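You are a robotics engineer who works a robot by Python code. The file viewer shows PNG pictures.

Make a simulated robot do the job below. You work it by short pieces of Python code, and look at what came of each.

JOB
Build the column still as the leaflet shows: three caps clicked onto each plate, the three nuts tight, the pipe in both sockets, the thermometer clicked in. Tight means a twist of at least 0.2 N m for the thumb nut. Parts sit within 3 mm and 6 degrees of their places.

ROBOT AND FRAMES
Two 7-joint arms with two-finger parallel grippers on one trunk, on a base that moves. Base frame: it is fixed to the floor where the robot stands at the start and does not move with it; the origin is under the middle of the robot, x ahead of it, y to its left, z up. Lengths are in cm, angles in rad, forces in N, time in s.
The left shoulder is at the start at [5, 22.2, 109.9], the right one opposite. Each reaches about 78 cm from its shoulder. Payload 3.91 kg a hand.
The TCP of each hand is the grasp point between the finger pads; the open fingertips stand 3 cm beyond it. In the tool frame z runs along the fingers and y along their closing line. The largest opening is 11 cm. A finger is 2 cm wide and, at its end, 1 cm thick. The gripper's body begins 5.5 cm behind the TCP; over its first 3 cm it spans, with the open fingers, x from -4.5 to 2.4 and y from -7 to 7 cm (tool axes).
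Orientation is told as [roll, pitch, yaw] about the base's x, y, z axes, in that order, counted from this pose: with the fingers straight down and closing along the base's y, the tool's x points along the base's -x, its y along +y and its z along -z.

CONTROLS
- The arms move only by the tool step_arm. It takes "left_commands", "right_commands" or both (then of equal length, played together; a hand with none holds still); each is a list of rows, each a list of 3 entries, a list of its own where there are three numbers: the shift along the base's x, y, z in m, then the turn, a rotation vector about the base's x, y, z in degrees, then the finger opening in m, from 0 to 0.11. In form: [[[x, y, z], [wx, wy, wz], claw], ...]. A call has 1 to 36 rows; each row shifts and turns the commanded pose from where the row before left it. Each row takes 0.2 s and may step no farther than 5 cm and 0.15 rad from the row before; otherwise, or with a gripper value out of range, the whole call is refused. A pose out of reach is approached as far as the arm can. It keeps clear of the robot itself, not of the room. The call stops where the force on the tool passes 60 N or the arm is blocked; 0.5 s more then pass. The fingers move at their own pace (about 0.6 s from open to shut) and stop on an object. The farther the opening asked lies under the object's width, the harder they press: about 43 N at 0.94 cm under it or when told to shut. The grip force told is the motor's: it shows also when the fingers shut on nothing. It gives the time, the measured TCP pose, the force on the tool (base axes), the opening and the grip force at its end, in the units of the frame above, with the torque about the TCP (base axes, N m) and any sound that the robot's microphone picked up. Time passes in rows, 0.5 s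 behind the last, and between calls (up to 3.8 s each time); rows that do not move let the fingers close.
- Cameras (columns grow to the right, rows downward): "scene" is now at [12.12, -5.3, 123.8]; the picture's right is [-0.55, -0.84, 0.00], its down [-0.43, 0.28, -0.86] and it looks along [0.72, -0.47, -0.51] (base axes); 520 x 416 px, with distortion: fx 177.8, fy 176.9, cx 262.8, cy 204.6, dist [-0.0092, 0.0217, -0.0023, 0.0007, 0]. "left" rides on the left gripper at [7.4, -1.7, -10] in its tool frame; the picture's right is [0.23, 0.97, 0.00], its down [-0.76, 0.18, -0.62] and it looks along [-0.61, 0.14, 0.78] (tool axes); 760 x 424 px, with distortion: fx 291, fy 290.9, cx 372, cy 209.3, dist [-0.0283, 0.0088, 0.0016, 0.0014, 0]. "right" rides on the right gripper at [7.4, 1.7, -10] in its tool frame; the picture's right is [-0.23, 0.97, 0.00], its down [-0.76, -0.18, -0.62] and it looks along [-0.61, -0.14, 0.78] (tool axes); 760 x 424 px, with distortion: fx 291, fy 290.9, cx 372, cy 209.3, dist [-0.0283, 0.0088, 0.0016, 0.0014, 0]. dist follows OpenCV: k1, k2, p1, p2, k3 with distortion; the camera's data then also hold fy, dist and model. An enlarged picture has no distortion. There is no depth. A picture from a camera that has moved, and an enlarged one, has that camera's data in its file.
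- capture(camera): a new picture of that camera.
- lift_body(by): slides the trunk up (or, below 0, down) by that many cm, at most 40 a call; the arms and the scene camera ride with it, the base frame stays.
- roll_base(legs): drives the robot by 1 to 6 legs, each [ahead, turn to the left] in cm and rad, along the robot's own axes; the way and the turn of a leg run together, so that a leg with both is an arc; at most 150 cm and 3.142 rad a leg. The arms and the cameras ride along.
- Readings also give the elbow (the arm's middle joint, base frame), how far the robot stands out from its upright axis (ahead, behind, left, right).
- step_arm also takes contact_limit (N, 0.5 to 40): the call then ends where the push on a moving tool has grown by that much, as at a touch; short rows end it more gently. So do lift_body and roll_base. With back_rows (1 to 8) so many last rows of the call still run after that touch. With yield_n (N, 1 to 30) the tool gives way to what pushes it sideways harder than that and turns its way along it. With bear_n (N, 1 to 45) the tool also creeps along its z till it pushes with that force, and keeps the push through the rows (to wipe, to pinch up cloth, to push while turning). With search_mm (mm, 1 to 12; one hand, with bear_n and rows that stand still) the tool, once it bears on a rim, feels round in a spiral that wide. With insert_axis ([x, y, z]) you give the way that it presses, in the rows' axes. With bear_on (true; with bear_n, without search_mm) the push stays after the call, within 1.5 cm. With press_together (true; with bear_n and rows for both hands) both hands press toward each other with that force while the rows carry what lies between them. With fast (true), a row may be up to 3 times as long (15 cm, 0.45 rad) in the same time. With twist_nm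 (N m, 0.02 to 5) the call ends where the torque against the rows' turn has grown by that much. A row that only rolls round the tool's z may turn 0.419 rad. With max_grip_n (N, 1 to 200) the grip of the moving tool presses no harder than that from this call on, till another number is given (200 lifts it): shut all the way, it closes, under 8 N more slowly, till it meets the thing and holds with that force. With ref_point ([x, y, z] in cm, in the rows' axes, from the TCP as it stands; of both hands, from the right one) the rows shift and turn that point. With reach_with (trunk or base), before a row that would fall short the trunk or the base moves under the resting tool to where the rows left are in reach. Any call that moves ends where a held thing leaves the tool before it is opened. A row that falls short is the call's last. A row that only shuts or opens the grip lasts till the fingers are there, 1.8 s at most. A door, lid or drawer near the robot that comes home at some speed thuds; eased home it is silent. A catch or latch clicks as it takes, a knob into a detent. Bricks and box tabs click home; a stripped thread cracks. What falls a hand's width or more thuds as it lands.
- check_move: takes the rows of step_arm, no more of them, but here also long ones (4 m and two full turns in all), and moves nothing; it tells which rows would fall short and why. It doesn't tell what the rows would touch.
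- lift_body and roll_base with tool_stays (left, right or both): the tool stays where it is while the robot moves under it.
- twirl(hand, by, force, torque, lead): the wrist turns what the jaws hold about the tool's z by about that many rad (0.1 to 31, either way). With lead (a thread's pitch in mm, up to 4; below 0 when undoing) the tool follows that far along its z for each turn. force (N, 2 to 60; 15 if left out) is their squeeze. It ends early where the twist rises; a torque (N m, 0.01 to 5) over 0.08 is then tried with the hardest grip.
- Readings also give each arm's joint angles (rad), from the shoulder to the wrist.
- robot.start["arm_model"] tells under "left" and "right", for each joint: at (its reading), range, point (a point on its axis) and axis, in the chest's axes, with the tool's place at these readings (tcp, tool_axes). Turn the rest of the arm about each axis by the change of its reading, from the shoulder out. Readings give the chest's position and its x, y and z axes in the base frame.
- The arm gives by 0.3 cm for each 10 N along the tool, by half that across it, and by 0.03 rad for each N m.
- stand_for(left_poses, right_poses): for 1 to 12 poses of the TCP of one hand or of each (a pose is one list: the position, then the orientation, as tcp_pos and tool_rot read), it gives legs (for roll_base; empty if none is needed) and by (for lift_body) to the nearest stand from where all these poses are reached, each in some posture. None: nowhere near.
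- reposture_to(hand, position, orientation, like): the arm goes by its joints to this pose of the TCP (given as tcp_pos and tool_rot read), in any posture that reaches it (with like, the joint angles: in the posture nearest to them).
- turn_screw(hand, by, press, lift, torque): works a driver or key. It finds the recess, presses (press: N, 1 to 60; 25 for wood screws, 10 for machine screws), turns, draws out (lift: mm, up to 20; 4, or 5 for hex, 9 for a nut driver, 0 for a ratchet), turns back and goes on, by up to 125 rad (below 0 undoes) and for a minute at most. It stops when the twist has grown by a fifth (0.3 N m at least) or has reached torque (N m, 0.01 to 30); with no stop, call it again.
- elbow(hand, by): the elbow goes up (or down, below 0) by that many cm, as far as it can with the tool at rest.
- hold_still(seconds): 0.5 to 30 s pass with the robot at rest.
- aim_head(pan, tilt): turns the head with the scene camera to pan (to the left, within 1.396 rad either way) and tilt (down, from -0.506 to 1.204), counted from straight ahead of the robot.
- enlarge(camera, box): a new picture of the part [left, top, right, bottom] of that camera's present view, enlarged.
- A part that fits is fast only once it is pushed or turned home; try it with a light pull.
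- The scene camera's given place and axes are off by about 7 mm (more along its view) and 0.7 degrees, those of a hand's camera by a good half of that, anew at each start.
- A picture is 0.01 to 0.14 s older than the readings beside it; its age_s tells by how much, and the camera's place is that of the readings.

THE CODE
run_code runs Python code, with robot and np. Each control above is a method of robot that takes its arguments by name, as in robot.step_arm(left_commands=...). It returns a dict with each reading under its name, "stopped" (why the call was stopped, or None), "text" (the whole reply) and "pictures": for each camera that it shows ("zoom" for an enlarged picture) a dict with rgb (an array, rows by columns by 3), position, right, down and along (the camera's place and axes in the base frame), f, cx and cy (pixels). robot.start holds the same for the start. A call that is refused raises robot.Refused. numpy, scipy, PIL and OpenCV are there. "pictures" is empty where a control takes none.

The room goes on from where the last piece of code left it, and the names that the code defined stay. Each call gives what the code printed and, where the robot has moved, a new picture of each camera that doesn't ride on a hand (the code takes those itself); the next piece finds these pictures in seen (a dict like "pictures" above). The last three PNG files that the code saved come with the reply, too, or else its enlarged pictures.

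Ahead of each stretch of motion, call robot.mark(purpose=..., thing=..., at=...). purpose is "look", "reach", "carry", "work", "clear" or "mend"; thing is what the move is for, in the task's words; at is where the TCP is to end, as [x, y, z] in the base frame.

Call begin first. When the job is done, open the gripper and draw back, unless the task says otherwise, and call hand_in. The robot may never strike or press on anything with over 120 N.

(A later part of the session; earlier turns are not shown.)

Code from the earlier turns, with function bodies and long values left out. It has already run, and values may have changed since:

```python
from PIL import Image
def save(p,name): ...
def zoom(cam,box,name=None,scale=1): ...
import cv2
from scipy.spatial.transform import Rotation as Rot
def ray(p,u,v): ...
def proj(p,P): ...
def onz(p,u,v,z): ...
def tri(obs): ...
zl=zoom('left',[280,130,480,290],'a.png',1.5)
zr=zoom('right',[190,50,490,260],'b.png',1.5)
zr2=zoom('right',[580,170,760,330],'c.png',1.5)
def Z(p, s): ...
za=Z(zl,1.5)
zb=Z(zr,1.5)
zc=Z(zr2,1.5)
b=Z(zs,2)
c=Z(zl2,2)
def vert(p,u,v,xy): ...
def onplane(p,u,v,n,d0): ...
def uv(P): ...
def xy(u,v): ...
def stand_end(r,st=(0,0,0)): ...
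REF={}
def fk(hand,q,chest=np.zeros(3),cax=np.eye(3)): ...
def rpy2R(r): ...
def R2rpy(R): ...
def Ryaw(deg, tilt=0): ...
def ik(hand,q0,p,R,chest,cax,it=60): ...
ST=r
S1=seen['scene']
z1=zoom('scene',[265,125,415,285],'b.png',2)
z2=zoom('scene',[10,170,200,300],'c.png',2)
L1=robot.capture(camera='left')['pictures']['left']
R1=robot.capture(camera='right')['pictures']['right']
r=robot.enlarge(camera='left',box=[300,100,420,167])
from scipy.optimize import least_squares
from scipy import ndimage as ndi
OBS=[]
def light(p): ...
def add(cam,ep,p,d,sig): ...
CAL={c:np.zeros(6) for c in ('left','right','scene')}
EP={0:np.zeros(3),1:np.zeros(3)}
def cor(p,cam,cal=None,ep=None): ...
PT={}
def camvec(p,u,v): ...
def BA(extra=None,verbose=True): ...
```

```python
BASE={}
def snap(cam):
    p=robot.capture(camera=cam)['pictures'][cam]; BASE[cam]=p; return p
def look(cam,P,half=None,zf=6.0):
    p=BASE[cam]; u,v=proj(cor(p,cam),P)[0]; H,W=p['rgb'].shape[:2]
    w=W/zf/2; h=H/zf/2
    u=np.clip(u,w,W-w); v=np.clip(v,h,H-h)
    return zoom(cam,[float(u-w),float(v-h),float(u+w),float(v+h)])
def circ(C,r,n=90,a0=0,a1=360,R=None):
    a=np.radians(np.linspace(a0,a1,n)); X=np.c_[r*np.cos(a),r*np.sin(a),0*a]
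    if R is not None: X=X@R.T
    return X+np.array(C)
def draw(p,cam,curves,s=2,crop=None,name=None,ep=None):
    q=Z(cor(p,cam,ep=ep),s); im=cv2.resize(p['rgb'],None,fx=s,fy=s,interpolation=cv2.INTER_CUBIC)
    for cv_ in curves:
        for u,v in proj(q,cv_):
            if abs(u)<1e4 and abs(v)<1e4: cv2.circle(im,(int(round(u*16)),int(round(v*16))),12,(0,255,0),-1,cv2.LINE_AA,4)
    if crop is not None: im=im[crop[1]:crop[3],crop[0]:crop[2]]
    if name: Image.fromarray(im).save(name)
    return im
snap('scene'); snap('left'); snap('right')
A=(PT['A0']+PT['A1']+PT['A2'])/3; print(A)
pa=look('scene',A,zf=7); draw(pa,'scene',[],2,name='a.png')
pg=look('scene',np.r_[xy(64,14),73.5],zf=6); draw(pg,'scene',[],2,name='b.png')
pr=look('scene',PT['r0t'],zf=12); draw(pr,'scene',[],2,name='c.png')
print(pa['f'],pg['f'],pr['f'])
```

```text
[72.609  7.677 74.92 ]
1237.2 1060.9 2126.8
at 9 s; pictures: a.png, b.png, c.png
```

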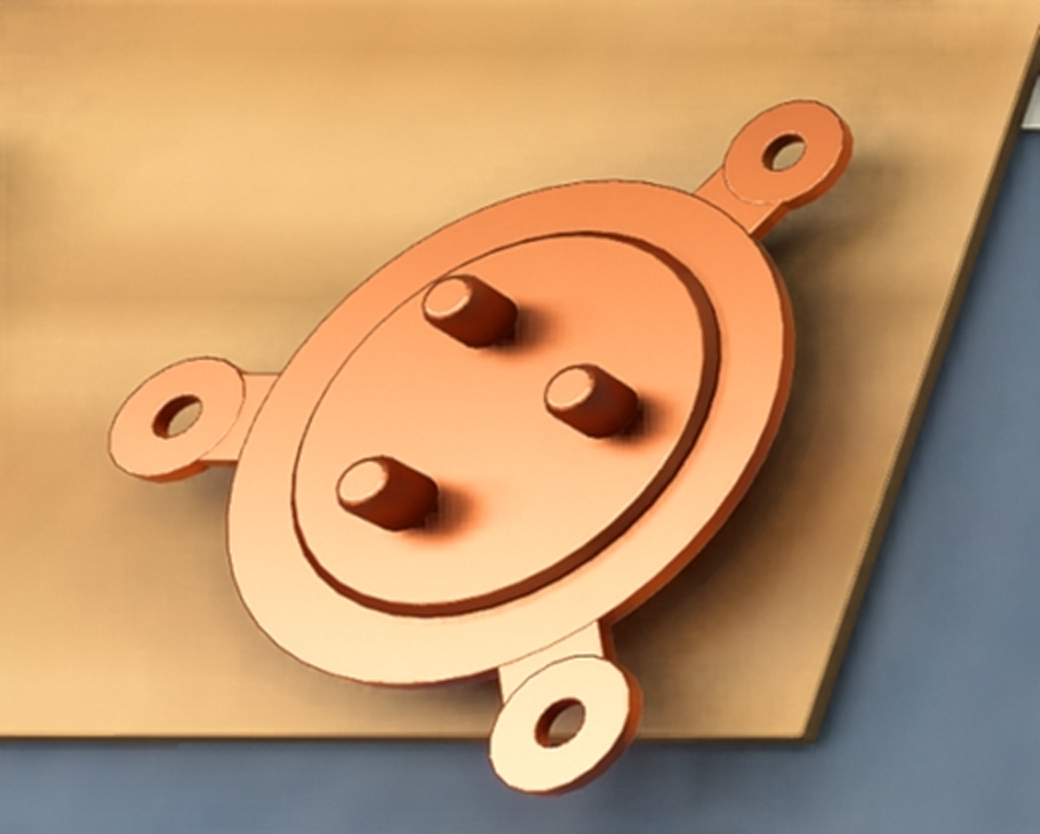

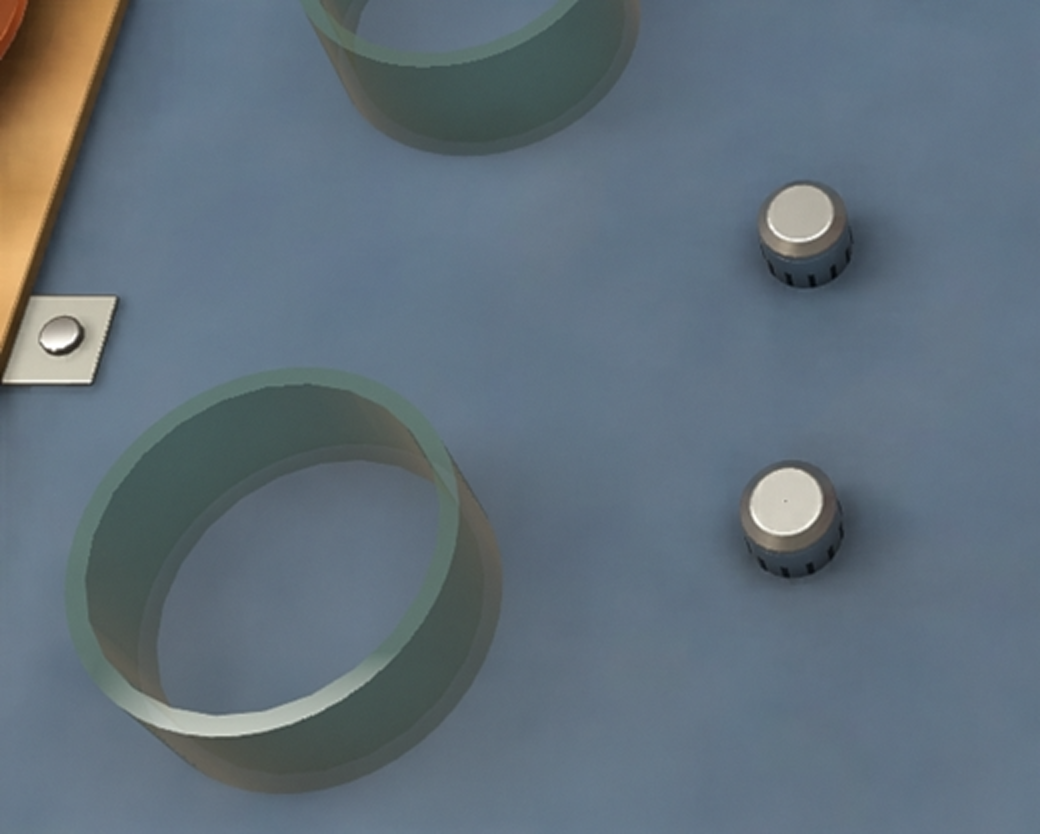

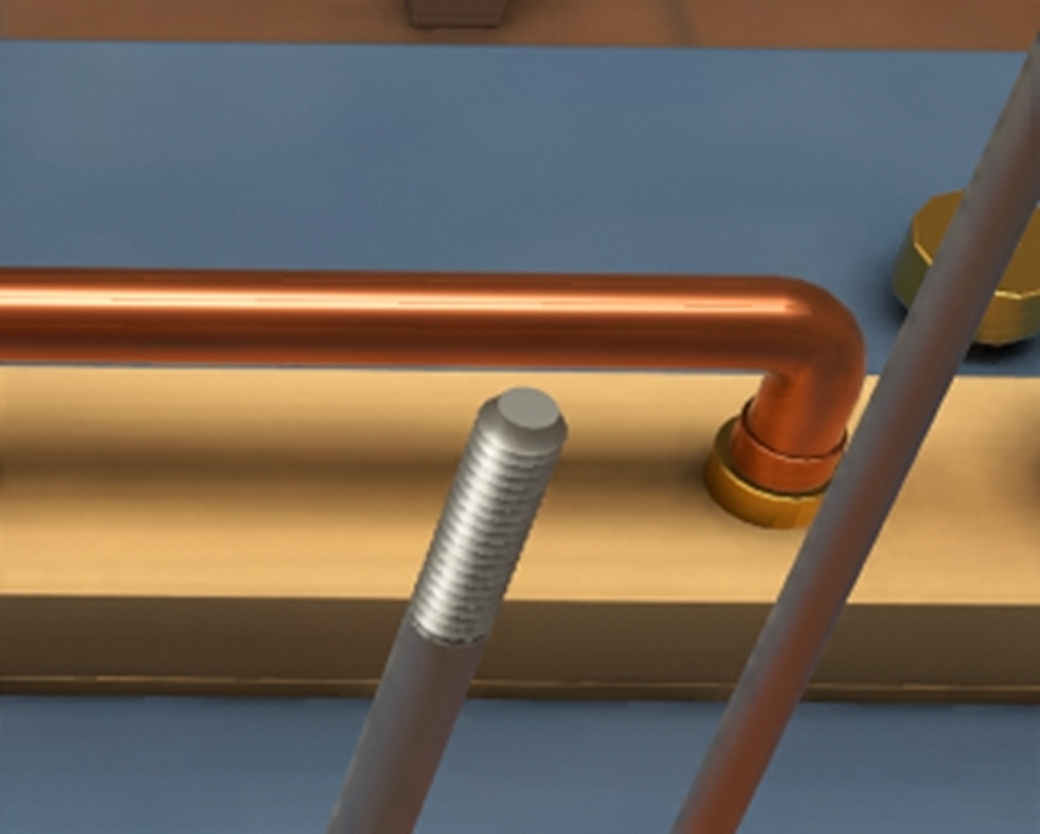

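```python
def edgefit(views,model,x0,ws=(5,3,2),thr=3,prior=None,sm=0.8):
    # views: list of corrected pics (with rgb); model(x,i)-> list of Nx3 curves ; returns x, rms px, n
    x=np.array(x0,float); ims=[ndi.gaussian_filter(p['rgb'].astype(float),(sm,sm,0)) for p in views]
    for w in ws:
        E=[]
        for i,(p,im) in enumerate(zip(views,ims)):
            cs=[proj(p,c) for c in model(x,i)]
            N=np.vstack([np.gradient(c,axis=0)[:,::-1]*[1,-1] for c in cs]); N/=np.linalg.norm(N,axis=1)[:,None]+1e-9
            U=np.vstack(cs); t=np.arange(-w-.5,w+.51,.25)
            X=U[:,None,:]+N[:,None,:]*t[None,:,None]
            prof=np.stack([ndi.map_coordinates(im[...,k],[X[...,1],X[...,0]],order=1,mode='nearest') for k in range(3)],-1)
            G=np.linalg.norm(prof[:,4:]-prof[:,:-4],axis=2); tt=t[2:-2]
            k=np.argmax(G*(1-0.3*(tt/w)**2),1); gm=G[np.arange(len(k)),k]
            ok=(gm>thr)&(k>0)&(k<len(tt)-1)&(U[:,0]>3)&(U[:,1]>3)&(U[:,0]<im.shape[1]-3)&(U[:,1]<im.shape[0]-3)
            E.append((U+N*tt[k][:,None],N,ok))
        def f(x):
            o=[(((np.vstack([proj(p,c) for c in model(x,i)])-e)*N).sum(1))[ok] for i,(p,(e,N,ok)) in enumerate(zip(views,E))]
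            if prior is not None: o.append((x-np.array(x0))/np.array(prior))
            return np.concatenate(o)
        s=least_squares(f,x,loss='cauchy',f_scale=max(.5,w/4),diff_step=None); x=s.x
    return x,round(float(np.median(np.abs(s.fun))),2),int(sum(e[2].sum() for e in E))
qa=cor(pa,'scene'); Za=Z(qa,2)
zA=A[2]
for n,u,v in [('A0',560,722),('A1',785,151),('A2',178,415)]:
    C=onz(Za,u,v,zA)
    x,e,k=edgefit([qa],lambda x,i:[circ([x[0],x[1],zA],x[2],40),circ([x[0],x[1],zA],x[3],60)],[C[0],C[1],.4,1.15],ws=(3,2,1.5)); print(n,x,e,k)
x,e,k=edgefit([qa],lambda x,i:[circ([x[0],x[1],zA],x[2],120),circ([x[0],x[1],zA+x[4]],x[3],120)],[A[0],A[1],4.4,3.35,.3],ws=(4,3,1.5)); print(x,e,k)
cA=x
for u,v in [(447,298),(569,389),(361,481)]:
    print([ (h,round(np.linalg.norm(onz(Za,u,v,zA+h)[:2]-x[:2]),2)) for h in (1.3,1.5,1.7)])
draw(pa,'scene',[circ([x[0],x[1],zA],x[2]),circ([x[0],x[1],zA+x[4]],x[3]),circ([x[0],x[1],zA-.4],x[2])],2,name='a.png')
qg=cor(pg,'scene'); Zg=Z(qg,2); zT=72.0
C=onz(Zg,262,550,zT+4)
def gm(x,i): return [circ([x[0],x[1],zT+x[4]],x[2],100),circ([x[0],x[1],zT+x[4]],x[3],100),circ([x[0],x[1],zT],x[2],50,130,260)]
x,e,k=edgefit([qg],gm,[C[0],C[1],3.85,3.45,4],ws=(5,3,2)); print('glass',x,e,k); cur=gm(x,0)
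def cm(x,i): return [circ([x[0],x[1],zT+x[4]],x[2],40),circ([x[0],x[1],zT+x[5]],x[3],30,-100,50),circ([x[0],x[1],zT],x[3],30,100,210)]
for u,v in [(786,501),(800,212)]:
    C=onz(Zg,u,v,zT+1.8)
    x,e,k=edgefit([qg],cm,[C[0],C[1],.85,1.15,1.8,1.5],ws=(3,2,1.5)); print('cap',x,e,k); cur+=cm(x,0)
draw(pg,'scene',cur,2,name='b.png')
```

```text
A0 [66.688  6.979  0.393  1.06 ] 0.17 100
A1 [76.174  2.931  0.387  1.104] 0.24 99
A2 [74.958 13.173  0.397  1.077] 0.42 99
[72.6    7.696  4.54   3.317  0.288] 0.25 239
[(1.3, np.float64(2.07)), (1.5, np.float64(1.92)), (1.7, np.float64(1.78))]
[(1.3, np.float64(1.71)), (1.5, np.float64(1.85)), (1.7, np.float64(1.99))]
[(1.3, np.float64(1.94)), (1.5, np.float64(1.9)), (1.7, np.float64(1.88))]
glass [68.014 -6.363  3.796  3.39   4.185] 0.47 154
cap [ 65.854 -16.74    0.799   1.1     1.81    1.562] 0.24 100
cap [ 72.776 -19.329   0.804   1.106   1.786   1.519] 0.03 89
at 9 s; pictures: a.png, b.png
```

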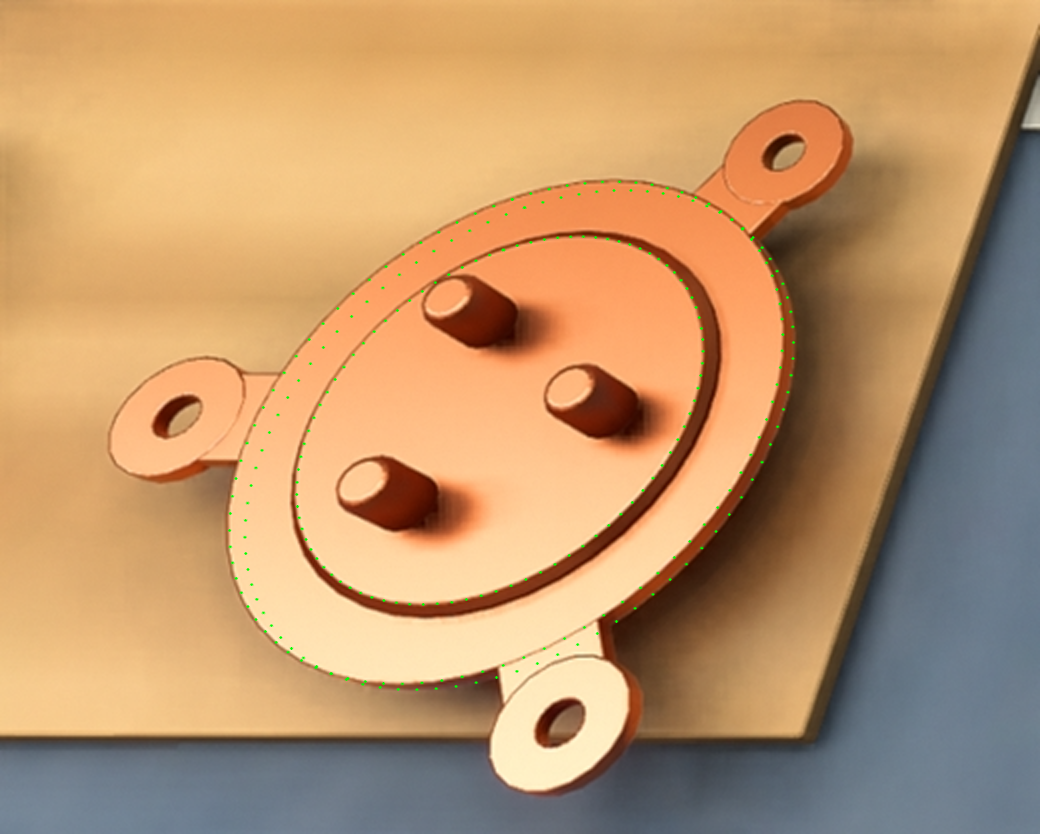

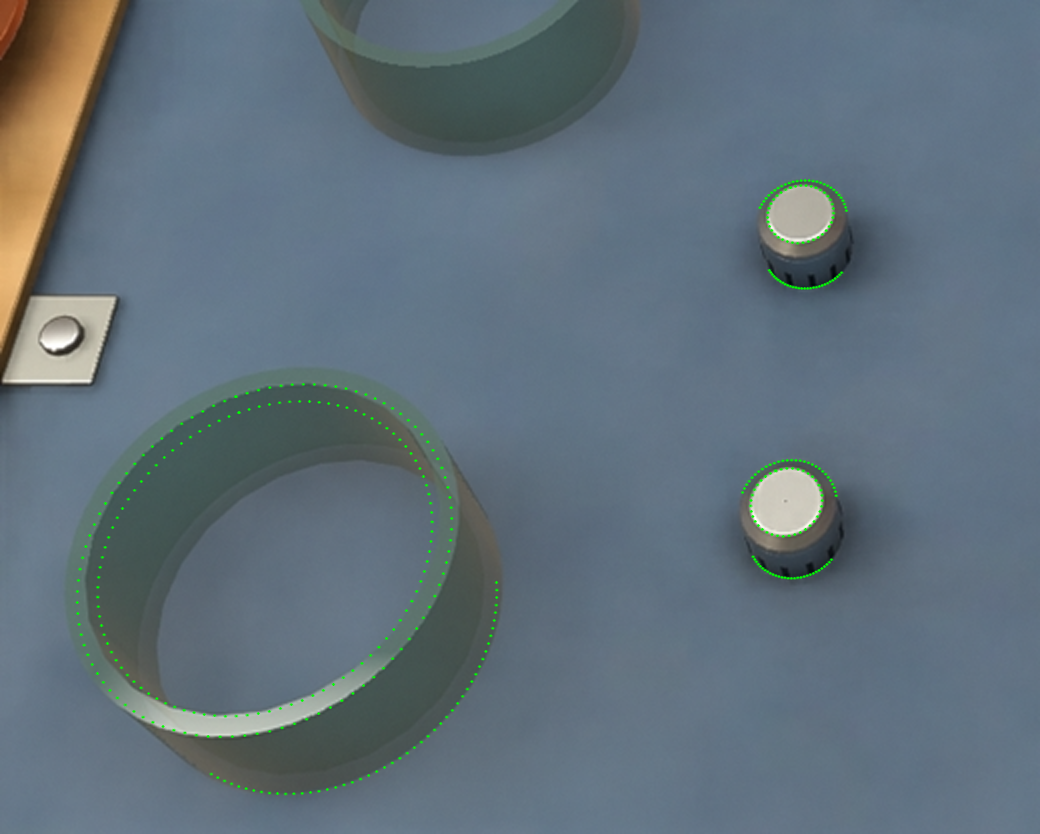

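```python
add('left',1,L1,dict(leafBR=(350,72),leafBL=(592.5,131),leafTL=(627,317)),.004)
add('scene',1,S1,dict(leafBR=(259,188),leafBL=(137.5,187),leafTL=(102.5,81),leafTR=(259.5,85)),.004)
add('scene',0,REF['leafTR'],dict(leafTR=(256,58)),.002)
add('right',1,R1,dict(leafBR=(683,109)),.004)
add('scene',1,pg,dict(cap4=(393,250.3),cap3=(400,106)),.001)
BA(verbose=False)
for n in ('leafBR','leafBL','leafTL','leafTR','cap4','cap3'): print(n,PT[n],uv(PT[n]))
RAD={'cap':[.8],'r0t':[.2],'rFt':[.2],'rRt':[.2],'condt':[1.05],'Dtop':[1.05]}
def radii(n):
    if n[:3]=='cap': return [.8]
    if n[0] in 'ABCD' and n[1] in '012': return [.39]
    if n[:3]=='peg': return [.36]
    return RAD.get(n)
def refine(cam,ep,names,pics=None,commit=True,w=None,zf=6):
    tiles=[]; new=[]
    for n in names:
        P=PT[n]; p=None
        if pics is None:
            u,v=proj(cor(BASE[cam],cam,ep=EP[ep]),P)[0]; H,W=BASE[cam]['rgb'].shape[:2]
            if not(3<u<W-3 and 3<v<H-3): print(n,'out'); continue
            p=look(cam,P,zf=zf)
        else:
            for pp in pics:
                u,v=proj(cor(pp,cam,ep=EP[ep]),P)[0]; H,W=pp['rgb'].shape[:2]
                if 12<u<W-12 and 12<v<H-12: p=pp; break
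            if p is None: continue
        q=cor(p,cam,ep=EP[ep]); rs=radii(n); L=np.linalg.norm(P-q['position']); ppc=q['f']/((P-q['position'])@q['along'])
        w0=w or float(np.clip(min(.2,rs[0]*.6)*ppc,2,14))
        m=lambda x,i:[circ([x[0],x[1],P[2]],r+x[2],48) for r in rs]
        x,e,k=edgefit([q],m,[P[0],P[1],0],ws=(w0,max(2,w0/2),1.5),prior=[1,1,.02])
        C=np.array([x[0],x[1],P[2]]); u,v=proj(q,C)[0]
        half=max(14,rs[-1]*ppc*1.9); s=80/half
        Mx=np.array([[s,0,80-s*u],[0,s,80-s*v]]); t=cv2.warpAffine(p['rgb'],Mx,(160,160),flags=cv2.INTER_CUBIC)
        for cv_ in m(x,0):
            for a,b_ in proj(q,cv_)[::3]: cv2.circle(t,(int(round((s*(a-u)+80)*16)),int(round((s*(b_-v)+80)*16))),10,(0,255,0),-1,cv2.LINE_AA,4)
        cv2.putText(t,f'{cam[0]}{ep} {n} {e}',(2,12),0,.42,(255,255,0),1,cv2.LINE_AA)
        cv2.putText(t,f'{np.linalg.norm(C-P)*10:.1f}mm r{rs[0]+x[2]:.2f}',(2,155),0,.42,(255,255,0),1,cv2.LINE_AA)
        tiles.append(t); new.append((cam,ep,light(p),n,u,v,.0005))
    return tiles,new
def montage(tiles,name,cols=7):
    tiles=list(tiles)
    while len(tiles)%cols: tiles.append(np.zeros_like(tiles[0]))
    Image.fromarray(np.vstack([np.hstack(tiles[i:i+cols]) for i in range(0,len(tiles),cols)])).save(name)
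def commit(new,skip=()):
    for o in new:
        if f'{o[0][0]}{o[1]} {o[3]}' in skip or o[3] in skip: continue
        OBS[:]=[a for a in OBS if not(a[0]==o[0] and a[3]==o[3] and np.linalg.norm(np.array(a[2]['position'])-o[2]['position'])<.1)]
        OBS.append(o)
lugs=[a+b_ for a in 'ABCD' for b_ in '012' if a+b_ in PT]; caps=[f'cap{i}' for i in range(1,10)]
t1,n1=refine('scene',1,lugs+caps+['r0t','rFt','rRt','condt','Dtop'])
t2,n2=refine('left',1,['C0','C1','C2','D0','D1','cap1','cap2','cap5','cap6','Dtop'])
t3,n3=refine('right',1,['cap2','cap5','cap6','cap7','cap8','cap9','condt'])
montage(t1+t2+t3,'a.png')
t4,n4=refine('left',0,['A0','A1','A2','B0','B1','B2','C0','C2','D0'],pics=[zl])
t5,n5=refine('right',0,['A0','A1','A2','B1','C0','C2','D0','D1','D2','Dtop','cap9'],pics=[zr2,zr])
t6,n6=refine('scene',0,lugs+['cap1','cap2','cap3','cap4','cap5','cap8','cap9'],pics=[REF[k] for k in ('trayL','trayR','caps','right')])
montage(t4+t5+t6,'b.png')
```

```text
leafBR [ 84.271 -31.209  72.559] [51.877 34.668]
leafBL [99.848  7.013 73.429] [93.13  33.352]
leafTL [113.886   1.419  98.756] [93.729 48.451]
leafTR [ 98.741 -37.637  98.394] [51.89  50.501]
cap4 [ 65.623 -16.807  74.41 ] [57.449 11.775]
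cap3 [ 72.586 -19.39   74.201] [57.921 19.186]
Traceback (most recent call last):
  File "code19", line 56, in <module>
    t5,n5=refine('right',0,['A0','A1','A2','B1','C0','C2','D0','D1','D2','Dtop','cap9'],pics=[zr2,zr])
          ~~~~~~^^^^^^^^^^^^^^^^^^^^^^^^^^^^^^^^^^^^^^^^^^^^^^^^^^^^^^^^^^^^^^^^^^^^^^^^^^^^^^^^^^^^^^
  File "code19", line 18, in refine
    P=PT[n]; p=None
      ~~^^^
KeyError: 'D2'
at 9 s; pictures: a.png
```

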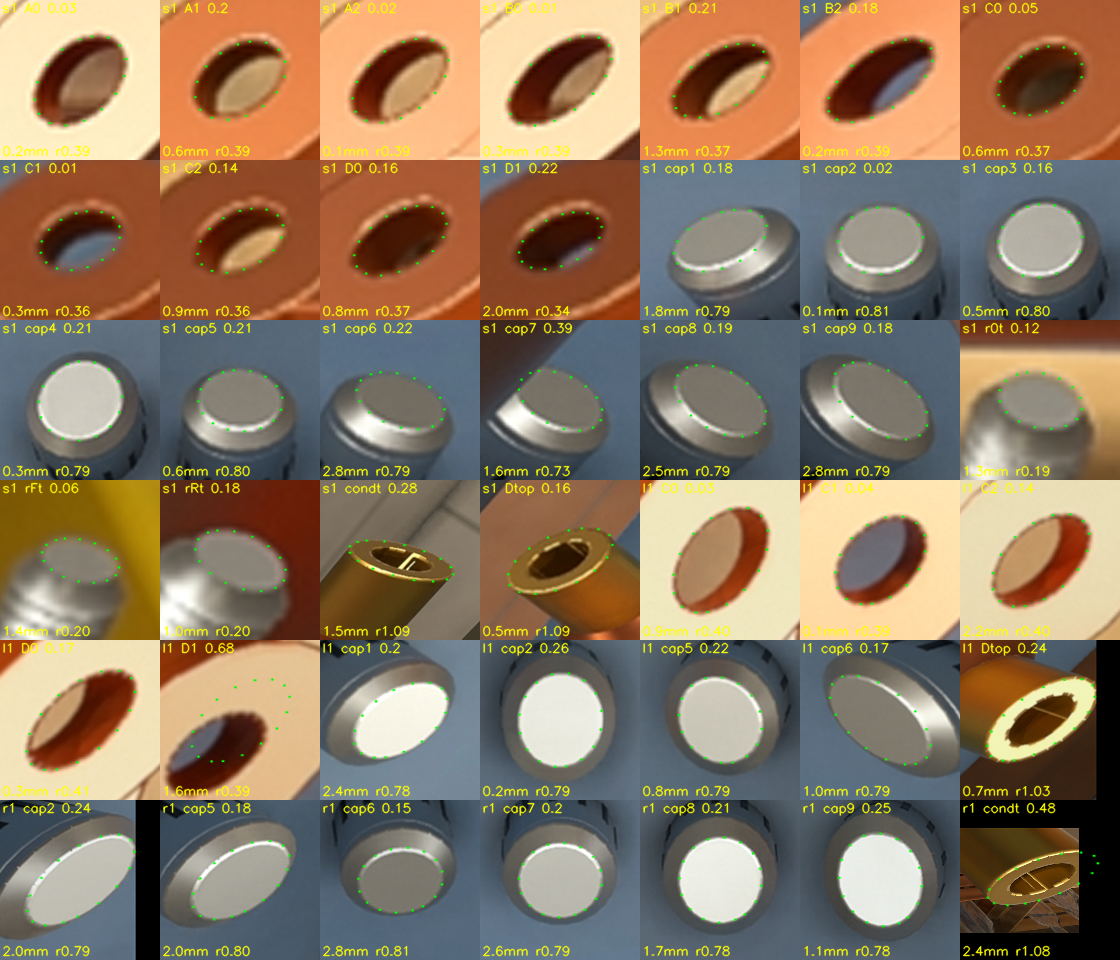

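```python
t4,n4=refine('left',0,['A0','A1','A2','B0','B1','B2','C0','C2','D0'],pics=[zl])
t5,n5=refine('right',0,['A0','A1','A2','B1','C0','C2','D0','D1','Dtop','cap9'],pics=[zr2,zr])
t6,n6=refine('scene',0,lugs+['cap1','cap2','cap3','cap4','cap5','cap8','cap9'],pics=[REF[k] for k in ('trayL','trayR','caps','right')])
montage(t4+t5+t6,'b.png')
commit(n1+n2+n3,skip=('l1 D1','s1 cap7','r1 condt','s1 D1','s1 C0','s1 C1','s1 C2','s1 D0'))
OBS[:]=[o for o in OBS if not(o[0]=='left' and o[3]=='D1')]
def cons(X):
    o=[]
    for grp,s in ((caps,.02),(lugs,.03),(['r0t','rFt','rRt'],.01),(['r0b','rFb','rRb'],.02),(['boardNL','boardFL','boardNR'],.05),(['trayNR','trayNL','trayFR'],.05)):
        z=np.array([X[n][2] for n in grp if n in X]); o+=list((z-z.mean())/s)
    for r_ in ('r0','rF','rR'): o+=list((X[r_+'t']-X[r_+'b'])[:2]/.02)
    for grp in (['A0','A1','A2'],['B0','B1','B2'],['C0','C1','C2'],['r0t','rFt','rRt']):
        for i in range(3): o.append((np.linalg.norm(X[grp[i]]-X[grp[i-1]])-6*3**.5)/.02)
    return o
BA(cons)
```

```text
left [-0.374  0.28   0.399] [-0.585  0.03  -0.506] sd [0.176 0.202 0.149] [0.097 0.097 0.091]
right [-0.032  0.091 -0.841] [-0.234 -0.13   0.272] sd [0.178 0.159 0.174] [0.092 0.101 0.099]
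scene [-0.056  0.955  0.314] [ 0.258  0.428 -0.799] sd [0.165 0.188 0.155] [0.07  0.093 0.091]
{0: array([-0.101,  0.149, -0.001]), 1: array([0., 0., 0.])}
n 125 rms cm 0.07628760843669032
  worst left 0 rFb 0.283
  worst scene 1 leafBR 0.216
  worst scene 0 cap4 0.193
  worst right 0 C2 0.181
  worst scene 1 leafBL 0.173
at 9 s; pictures: b.png
```

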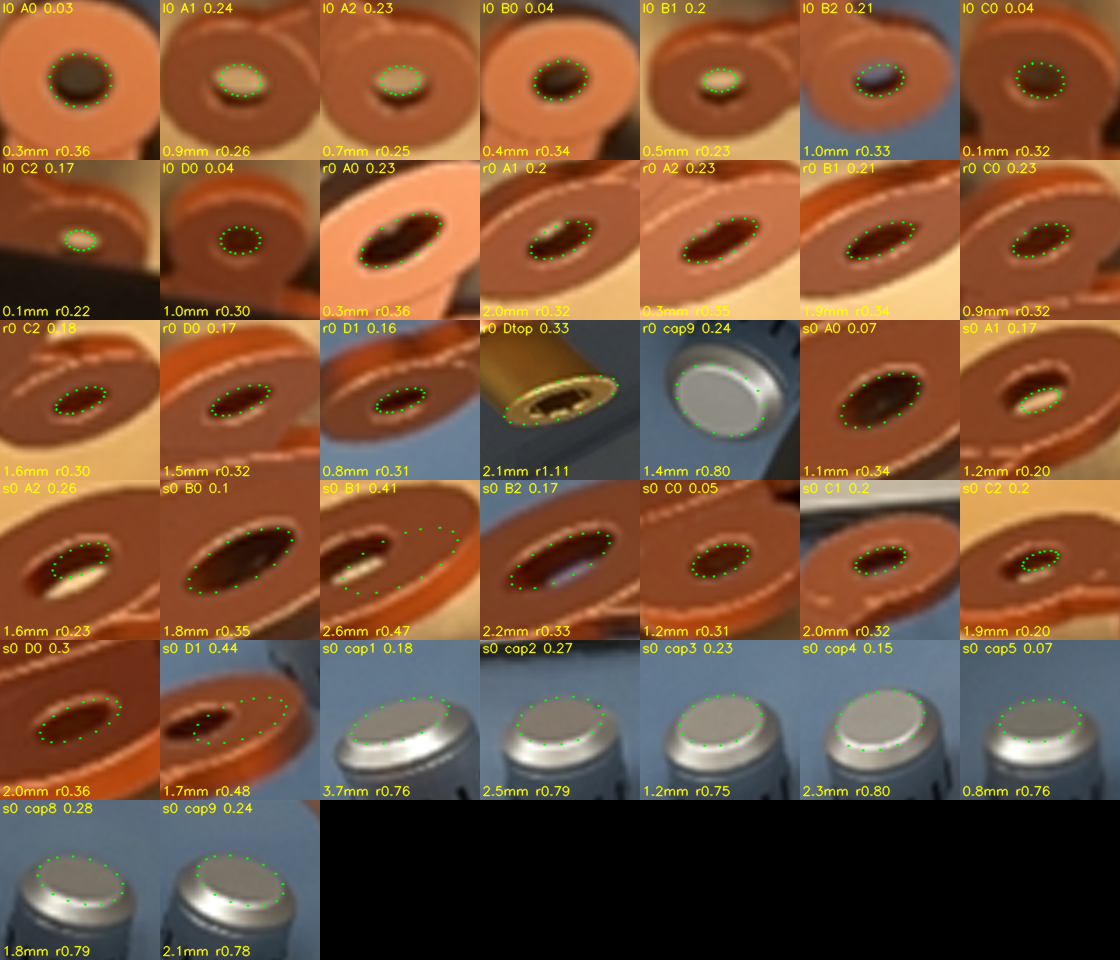

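```python
OBS[:]=[(o[:6]+(max(o[6],.002),) if o[6]>=.001 else o) for o in OBS]
good=['l0 A0','l0 B0','l0 C0','l0 D0','r0 A0','r0 A2','r0 B1','r0 C0','r0 cap9','s0 A0','s0 B0','s0 B2','s0 cap2','s0 cap3','s0 cap4','s0 cap5','s0 cap8','s0 cap9']
commit([o[:6]+(.0008,) for o in n4+n5+n6 if f'{o[0][0]}{o[1]} {o[3]}' in good])
BA(cons)
for n in ['A0','A1','A2','r0t','rFt','rRt','r0b','condt','cap4','cap9','Dtop']: print(n,PT[n])
from scipy.spatial.transform import Slerp
def pose(h): return np.array(ST[h+'_tcp_pos'],float), rpy2R(ST[h+'_tool_rot'])
GRIP={'left':.11,'right':.11}
def show(r,hands=('left','right')):
    for h in hands:
        print(h,'tcp',r[h+'_tcp_pos'],'rot',np.round(np.degrees(r[h+'_tool_rot']),2),'F',r[h+'_wrist_force'],'T',r[h+'_wrist_torque'],'gap',r[h+'_finger_gap'],'gf',r[h+'_grip_force'],'\n   q',r[h+'_joint angles'],'elbow',r[h+'_elbow'])
    ex=[l for l in r['text'].split('\n') if not l.startswith(('left_','right_','trunk travel','robot x','stands out','chest','head pan'))]
    print(ex,'chest z',r['chest position'][2])
def plan(h,wps,vmax=3.5,wmax=.135,n=None,rnd=.5,start=None,acc=3):
    # wps: list of (pos,R or None,grip cm or None); corners are rounded; returns dense poses per row
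    p0,R0=pose(h) if start is None else start; P=[p0];Rs=[R0];G=[GRIP[h]]
    for w in wps:
        P.append(np.array(w[0],float)); Rs.append(w[1] if len(w)>1 and w[1] is not None else Rs[-1]); G.append(w[2]/100 if len(w)>2 and w[2] is not None else G[-1])
    P=np.array(P); K=len(P)-1
    ang=[np.linalg.norm(Rot.from_matrix(Rs[i+1]@Rs[i].T).as_rotvec()) for i in range(K)]; dist=np.linalg.norm(np.diff(P,axis=0),axis=1)
    dur=np.maximum(np.maximum(dist/vmax,np.array(ang)/wmax),1e-3); T=np.r_[0,np.cumsum(dur)]
    sl=Slerp(T,Rot.from_matrix(np.array(Rs)))
    lin=lambda t:np.array([np.interp(t,T,P[:,k]) for k in range(3)])
    def at(t):
        for i in range(1,K):
            d=rnd*min(dur[i-1],dur[i],3.)
            if abs(t-T[i])<d:
                s=(t-T[i]+d)/(2*d); return (1-s)**2*lin(T[i]-d)+2*s*(1-s)*P[i]+s*s*lin(T[i]+d)
        return lin(t)
    N=n or int(np.ceil(T[-1]+min(acc,max(1,T[-1])))) 
    k=np.arange(N); ra=min(acc,N/2); w=np.minimum(1,np.minimum(k+.5,N-k-.5)/ra); w=np.maximum(w,.15); ts=np.cumsum(w)/w.sum()*T[-1]; ts[-1]=T[-1]
    return [(at(t),sl(min(t,T[-1])).as_matrix(),float(np.interp(t,T,G))) for t in ts]
def rows(h,path,start=None):
    p,R=pose(h) if start is None else start; out=[]
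    for q,S,g in path:
        out.append([[float(a) for a in (q-p)/100],[float(a) for a in np.degrees(Rot.from_matrix(S@R.T).as_rotvec())],float(np.clip(g,0,.11))]); p,R=q,S
    return out
def step(left=None,right=None,**kw):
    global ST
    a={}
    if left is not None and right is not None:
        N=max(len(left),len(right)); left=left+[[[0,0,0],[0,0,0],left[-1][2]]]*(N-len(left)); right=right+[[[0,0,0],[0,0,0],right[-1][2]]]*(N-len(right))
    if left is not None: a['left_commands']=left
    if right is not None: a['right_commands']=right
    r=robot.step_arm(**a,**kw); ST=r
    if left is not None: GRIP['left']=left[-1][2]
    if right is not None: GRIP['right']=right[-1][2]
    return r
def go(h,wps,quiet=False,vmax=3.5,n=None,rnd=.5,**kw):
    r=step(**{h:rows(h,plan(h,wps,vmax=vmax,n=n,rnd=rnd))},**kw)
    if not quiet: show(r,[h])
    return r
def segd(a,b,pts):
    d=b-a; t=np.clip((pts-a)@d/(d@d),0,1); return np.linalg.norm(pts-a-t[:,None]*d,axis=1).min()
def obstacles():
    O={}
    a,b_,c_,d=PT['leafBR'],PT['leafBL'],PT['leafTL'],PT['leafTR']; s,t=np.meshgrid(np.linspace(0,1,30),np.linspace(0,1,22)); s=s.ravel()[:,None]; t=t.ravel()[:,None]
    O['leaf']=((a*(1-s)+b_*s)*(1-t)+(d*(1-s)+c_*s)*t,.3)
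    zz=np.linspace(0,1,30)[:,None]
    O['cond']=(PT['condt']-zz*[0,0,30]-[0,0,1.5],2.0)
    O['rods']=(np.vstack([PT[k+'t']-zz*[0,0,15.6] for k in ('r0','rF','rR')]),.3)
    O.update(EXTRA); return O
EXTRA={}
def gripper_clear(p,R,pts,g=11):
    X=(pts-p)@R
    def box(lo,hi): return np.linalg.norm(np.maximum(np.maximum(np.array(lo)-X,X-np.array(hi)),0),axis=1).min()
    rr=np.hypot(X[:,0],X[:,1]); ring=np.hypot(np.maximum(rr-3.6,0),np.maximum(np.maximum(-15-X[:,2],X[:,2]+10.3),0)).min()
    return dict(body=box([-2.4,-max(6.2,g/2+2),-10.5],[2.4,max(6.2,g/2+2),-5.5]),fing=min(box([-1,g/2,-5.5],[1,g/2+1.8,3]),box([-1,-g/2-1.8,-5.5],[1,-g/2,3])),ring=ring)
def sim(h,path,q=None,pr=True,chest=None,cax=None):
    q=ST[h+'_joint angles'] if q is None else q; ch=np.array(ST['chest position']) if chest is None else chest; cax=ST['chest axes'] if cax is None else cax
    O=obstacles(); best={}; qs=[]; emax=0
    for i,(p,R,g) in enumerate(path):
        q,e=ik(h,q,p,R,ch,cax); qs.append(q); emax=max(emax,e); t,Rt,P,A=fk(h,q,ch,cax)
        cam=p+R@np.array([8.2,-1.9 if h=='left' else 1.9,-11.1])
        for k,(pts,r0) in O.items():
            d=dict(upper=segd(P[1],P[3],pts)-5.5,fore=segd(P[3],P[5],pts)-4.5,wrist=segd(P[5],P[6],pts)-4.5,cam=np.linalg.norm(pts-cam,axis=1).min()-2.4); d.update(gripper_clear(p,R,pts,g*100))
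            for kk,v in d.items():
                if v-r0<best.get((k,kk),(99,))[0]: best[(k,kk)]=(round(float(v-r0),1),i)
    qs=np.array(qs)
    if pr: print(h,'rows',len(path),'ikerr',round(emax,4),'qend',q,'elbow',P[3],'\n  qmin',qs.min(0),'qmax',qs.max(0),'\n  close:',{k:v for k,v in best.items() if v[0]<4})
    return q
def tri3(ns):
    X=np.array([PT[n] for n in ns]); C=X.mean(0); a=np.arctan2(X[:,1]-C[1],X[:,0]-C[0]); return C,np.degrees(np.angle(np.exp(3j*a).sum())/3)
def dirv(d): return np.array([np.cos(np.radians(d)),np.sin(np.radians(d)),0])
CA,aA=tri3(['A0','A1','A2']); CS,aS=tri3(['r0t','rFt','rRt']); print(CA,aA,CS,aS)
yawA=aA+120
pre=CA+.5*dirv(yawA)+[0,0,3.45+6]
path=plan('left',[([75,-6,103],Ryaw(40),8),(pre,Ryaw(yawA),6)])
sim('left',path); print(robot.check_move(left_commands=rows('left',path))['text'])
```

```text
left [-0.18   0.264  0.517] [-0.472  0.095 -0.635] sd [0.155 0.196 0.138] [0.103 0.082 0.069]
right [-0.055  0.107 -0.625] [-0.128  0.082  0.144] sd [0.168 0.157 0.167] [0.094 0.084 0.079]
scene [-0.146  1.     0.381] [ 0.157  0.359 -0.933] sd [0.154 0.181 0.147] [0.072 0.077 0.065]
{0: array([-0.119,  0.119, -0.001]), 1: array([0., 0., 0.])}
n 128 rms cm 0.074181657542526
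  worst left 0 rFb 0.272
  worst scene 1 leafBR 0.219
  worst right 0 C2 0.216
  worst left 0 C2 0.213
  worst right 0 Dtop 0.19
A0 [66.627  7.06  74.463]
A1 [76.192  3.005 74.45 ]
A2 [74.917 13.321 74.454]
r0t [ 61.958 -32.961 100.041]
rFt [ 66.433 -42.339 100.04 ]
rRt [ 56.07  -41.525 100.041]
r0b [ 61.959 -32.959  84.356]
condt [ 60.353 -53.978 107.623]
cap4 [ 65.806 -16.78   73.564]
cap9 [ 47.819 -67.492  73.565]
Dtop [94.389 18.155 83.589]
[72.579  7.795 74.456] -52.95517249334552 [ 61.487 -38.942 100.041] -34.49817089828659
left rows 19 ikerr 0.0001 qend [ 1.711  1.633 -2.022  2.419 -1.813  1.374 -0.748] elbow [ 61.376  34.057 109.023] 
  qmin [ 1.711  0.26  -2.022  1.289 -1.813  1.374 -2.047] qmax [ 2.038  1.633 -1.544  2.433 -1.175  1.796 -0.745] 
  close: {}
every row is in reach
at 9 s; pictures: scene
```

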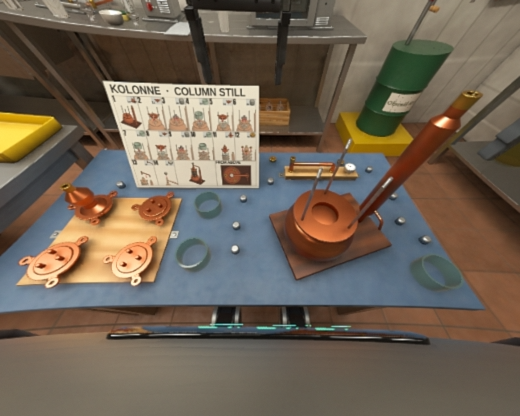

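```python
robot.mark(purpose='reach',thing='plate',at=[float(a) for a in pre-[0,0,6]])
r=step(left=rows('left',path)); show(r,['left']); print(pre)
L2=snap('left'); save(L2,'a.png'); snap('scene')
pz=look('scene',pose('left')[0]+[0,0,6],zf=2.5); draw(pz,'scene',[],2,name='b.png')
```

```text
left tcp [72.86, 8.22, 84.0] rot [ 0.    0.   66.92] F [-0.6, -0.1, 0.2] T [-0.05, -0.02, -0.03] gap 6.01 gf 0.2 
   q [1.614, 1.634, -1.932, 2.421, -1.813, 1.367, -0.75] elbow [61.12, 34.02, 109.27]
['time_s: 13.4', "left joints allow a turn about the tool's z of: [2.094, -3.665]", 'stops so far: 1'] chest z 109.96
[72.774  8.256 83.906]
at 13 s; pictures: scene, a.png, b.png
```

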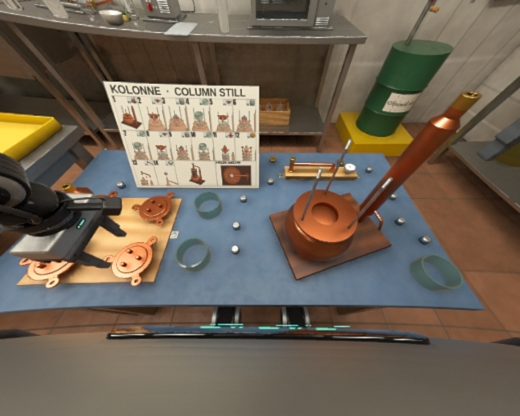

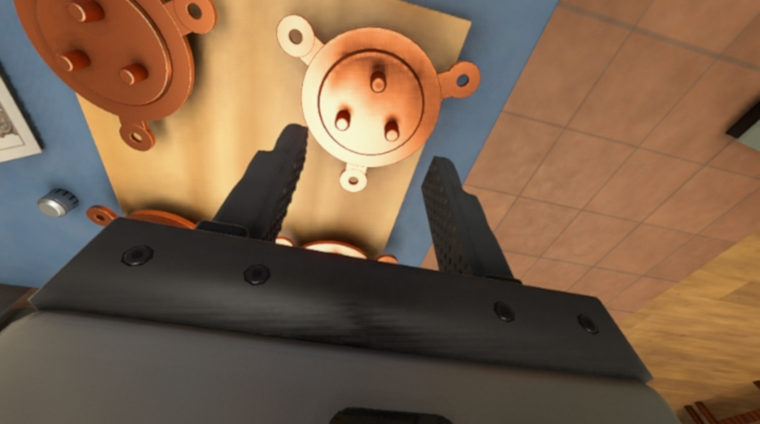

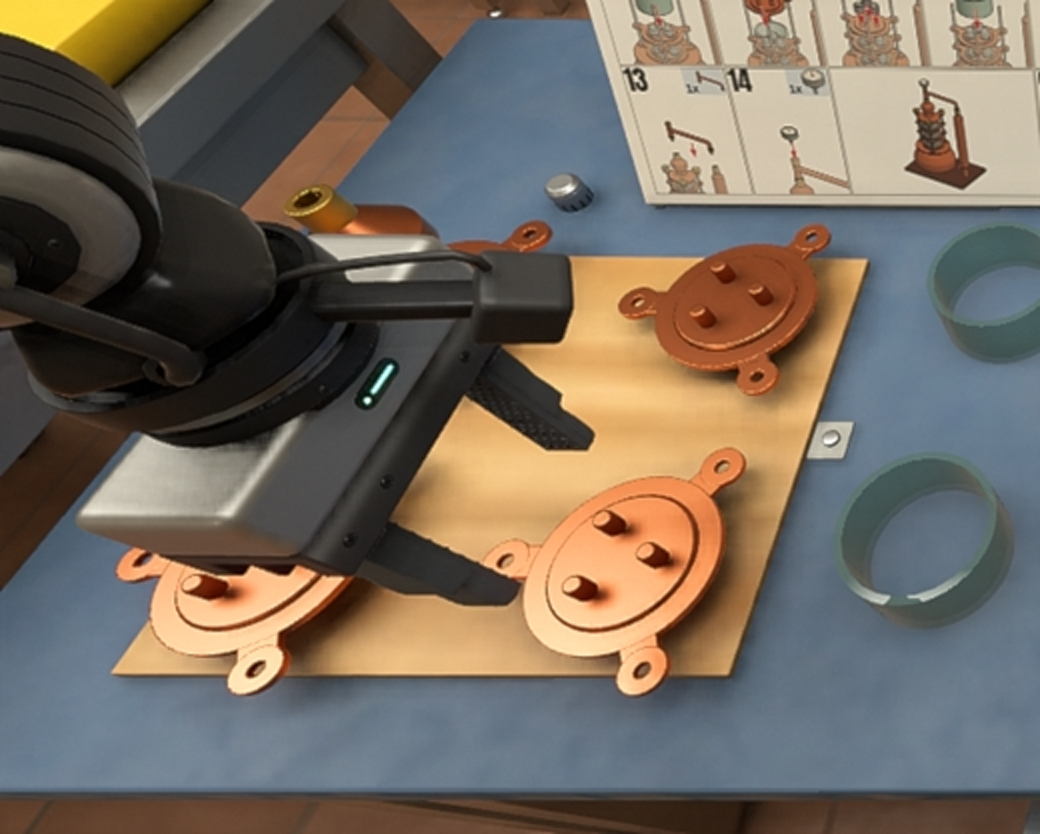

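```python
for k,a in enumerate((aA+60,aA+180,aA+300)): PT[f'pegA{k}']=CA+1.9*dirv(a)+[0,0,1.5]
pegsA=[f'pegA{k}' for k in range(3)]
t1,n1=refine('left',1,['A0','A1','A2','C0','C2','cap1']+pegsA,zf=4)
t2,n2=refine('scene',1,pegsA)
montage(t1+t2,'a.png',cols=6)
pf=zoom('left',[260,100,480,222],'b.png',1.5)
```

```text
C0 out
at 13 s; pictures: a.png, b.png
```

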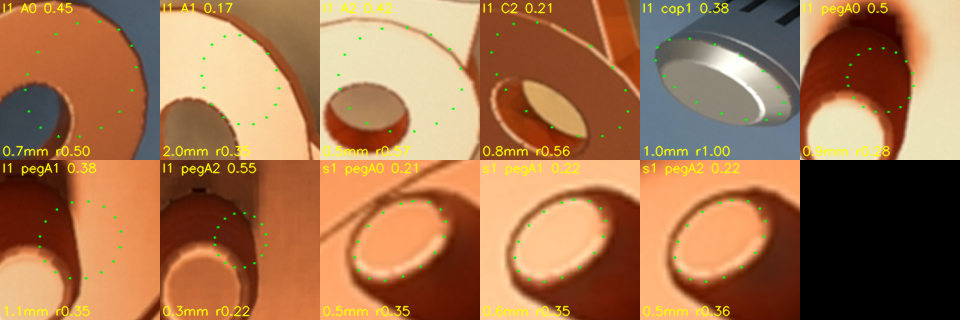

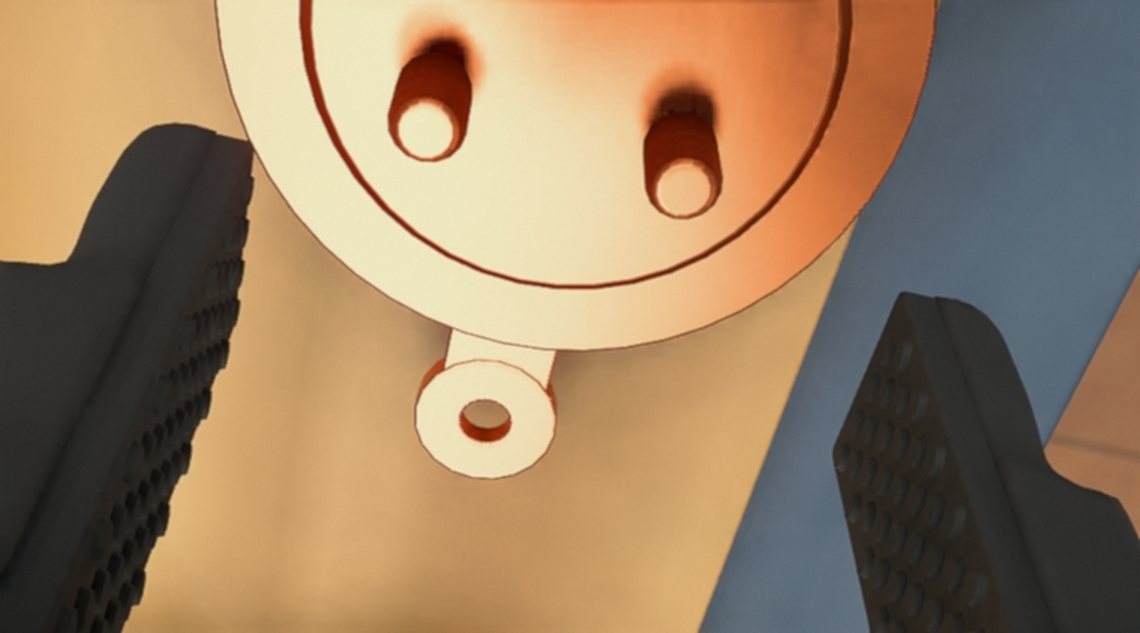

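```python
FIX={}
def addfix(cam,ep,p,name,P,u,v,s=.05):
    FIX[name]=(np.array(P),s); PT[name]=np.array(P)
    OBS.append((cam,ep,light(p),name,u,v,.0015)); OBS.append((cam,ep,light(p),name,u,v,.0015))
cons0=cons
def cons(X):
    o=cons0(X)
    for n,(P,s) in FIX.items(): o+=list((X[n]-P)/s)
    return o
p,R=pose('left'); g=ST['left_finger_gap']/2; Zf=Z(pf,1.5)
for n,t,u,v in [('fl1',(1,-g,3),252,141),('fl2',(1,g,3),903,292),('fl3',(-1,g,3),833,455)]:
    print(n,proj(cor(Zf,'left'),p+R@np.array(t)),proj(Zf,p+R@np.array(t)),u,v)
add('left',1,L2,dict(A0=(462.5,80.5),A1=(295.5,36),A2=(353.5,180.5),C2=(136,137),cap1=(52,208)),.002)
commit(n2)
add('left',1,Zf,dict(pegA0=(425,128),pegA1=(683,189)),.001)
BA(cons)
for n,t,u,v in [('fl1',(1,-g,3),252,141),('fl2',(1,g,3),903,292),('fl3',(-1,g,3),833,455)]:
    print(n,proj(cor(Zf,'left'),p+R@np.array(t)),u,v)
print([ (n,PT[n]) for n in ['A0','A1','A2']+pegsA])
```

```text
fl1 [[279.305 122.787]] [[269.591 184.729]] 252 141
fl2 [[922.314 270.336]] [[890.491 316.676]] 903 292
fl3 [[848.338 442.472]] [[823.482 480.72 ]] 833 455
left [0.178 0.327 0.37 ] [-0.537  0.127 -0.726] sd [0.061 0.096 0.106] [0.095 0.073 0.057]
right [ 0.176  0.154 -0.786] [-0.138  0.156  0.072] sd [0.11  0.1   0.126] [0.094 0.077 0.071]
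scene [-0.428  0.972  0.194] [ 0.159  0.317 -1.003] sd [0.074 0.087 0.1  ] [0.069 0.071 0.055]
{0: array([-0.076,  0.095, -0.001]), 1: array([0., 0., 0.])}
n 137 rms cm 0.07584217780529538
  worst left 0 rFb 0.282
  worst scene 1 leafBR 0.224
  worst right 0 C2 0.207
  worst right 0 Dtop 0.188
  worst left 0 C2 0.184
fl1 [[242.058 117.582]] 252 141
fl2 [[880.702 264.968]] 903 292
fl3 [[810.424 435.724]] 833 455
[('A0', array([66.655,  7.396, 74.582])), ('A1', array([76.23 ,  3.359, 74.574])), ('A2', array([74.932, 13.674, 74.581])), ('pegA0', array([74.543,  8.434, 76.044])), ('pegA1', array([71.495,  9.714, 76.079])), ('pegA2', array([71.838,  6.046, 75.956]))]
at 13 s; pictures: none, as the robot has not moved
```

```python
t1,n1=refine('left',1,['A0','A1','A2','C2','cap1']+pegsA,zf=4)
montage(t1,'a.png',cols=4)
commit(n1)
cons1=cons
def cons(X):
    o=cons1(X)
    C=(X['A0']+X['A1']+X['A2'])/3; Pg=np.array([X[n] for n in pegsA])
    o+=list((Pg.mean(0)-C)[:2]/.01)+list((Pg[:,2]-Pg[:,2].mean())/.01)
    return o
BA(cons)
for n,t,u,v in [('fl1',(1,-g,3),252,141),('fl2',(1,g,3),903,292),('fl3',(-1,g,3),833,455)]:
    q=cor(Zf,'left'); print(n,proj(q,p+R@np.array(t)),u,v,(onz(q,u,v,p[2]-3)-p)@R)
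print([ (n,PT[n]) for n in ['A0','A1','A2']+pegsA])
pz2=look('scene',p-[0,0,2],zf=7); draw(pz2,'scene',[np.array([p+R@np.array([x,y,3]) for x in (-1,1) for y in (-g,g)])],2,name='b.png')
```

```text
left [0.162 0.388 0.303] [-0.53   0.184 -0.696] sd [0.055 0.093 0.1  ] [0.093 0.068 0.054]
right [ 0.306  0.198 -0.866] [-0.142  0.145  0.071] sd [0.102 0.098 0.119] [0.093 0.076 0.069]
scene [-0.425  0.908  0.135] [ 0.176  0.277 -1.009] sd [0.071 0.076 0.097] [0.067 0.068 0.054]
{0: array([-0.022,  0.036, -0.001]), 1: array([0., 0., 0.])}
n 139 rms cm 0.0742780551322662
  worst left 0 rFb 0.243
  worst scene 1 leafBR 0.224
  worst right 0 Dtop 0.2
  worst right 0 C2 0.192
  worst left 0 C2 0.191
fl1 [[243.802 113.24 ]] 252 141 [ 0.758 -2.907  3.   ]
fl2 [[879.298 260.038]] 903 292 [0.735 3.349 3.   ]
fl3 [[809.418 430.444]] 833 455 [-1.232  3.346  3.   ]
[('A0', array([66.668,  7.394, 74.719])), ('A1', array([76.246,  3.369, 74.706])), ('A2', array([74.942, 13.677, 74.714])), ('pegA0', array([74.523,  8.467, 76.223])), ('pegA1', array([71.488,  9.743, 76.223])), ('pegA2', array([71.851,  6.214, 76.225]))]
at 13 s; pictures: a.png, b.png
```

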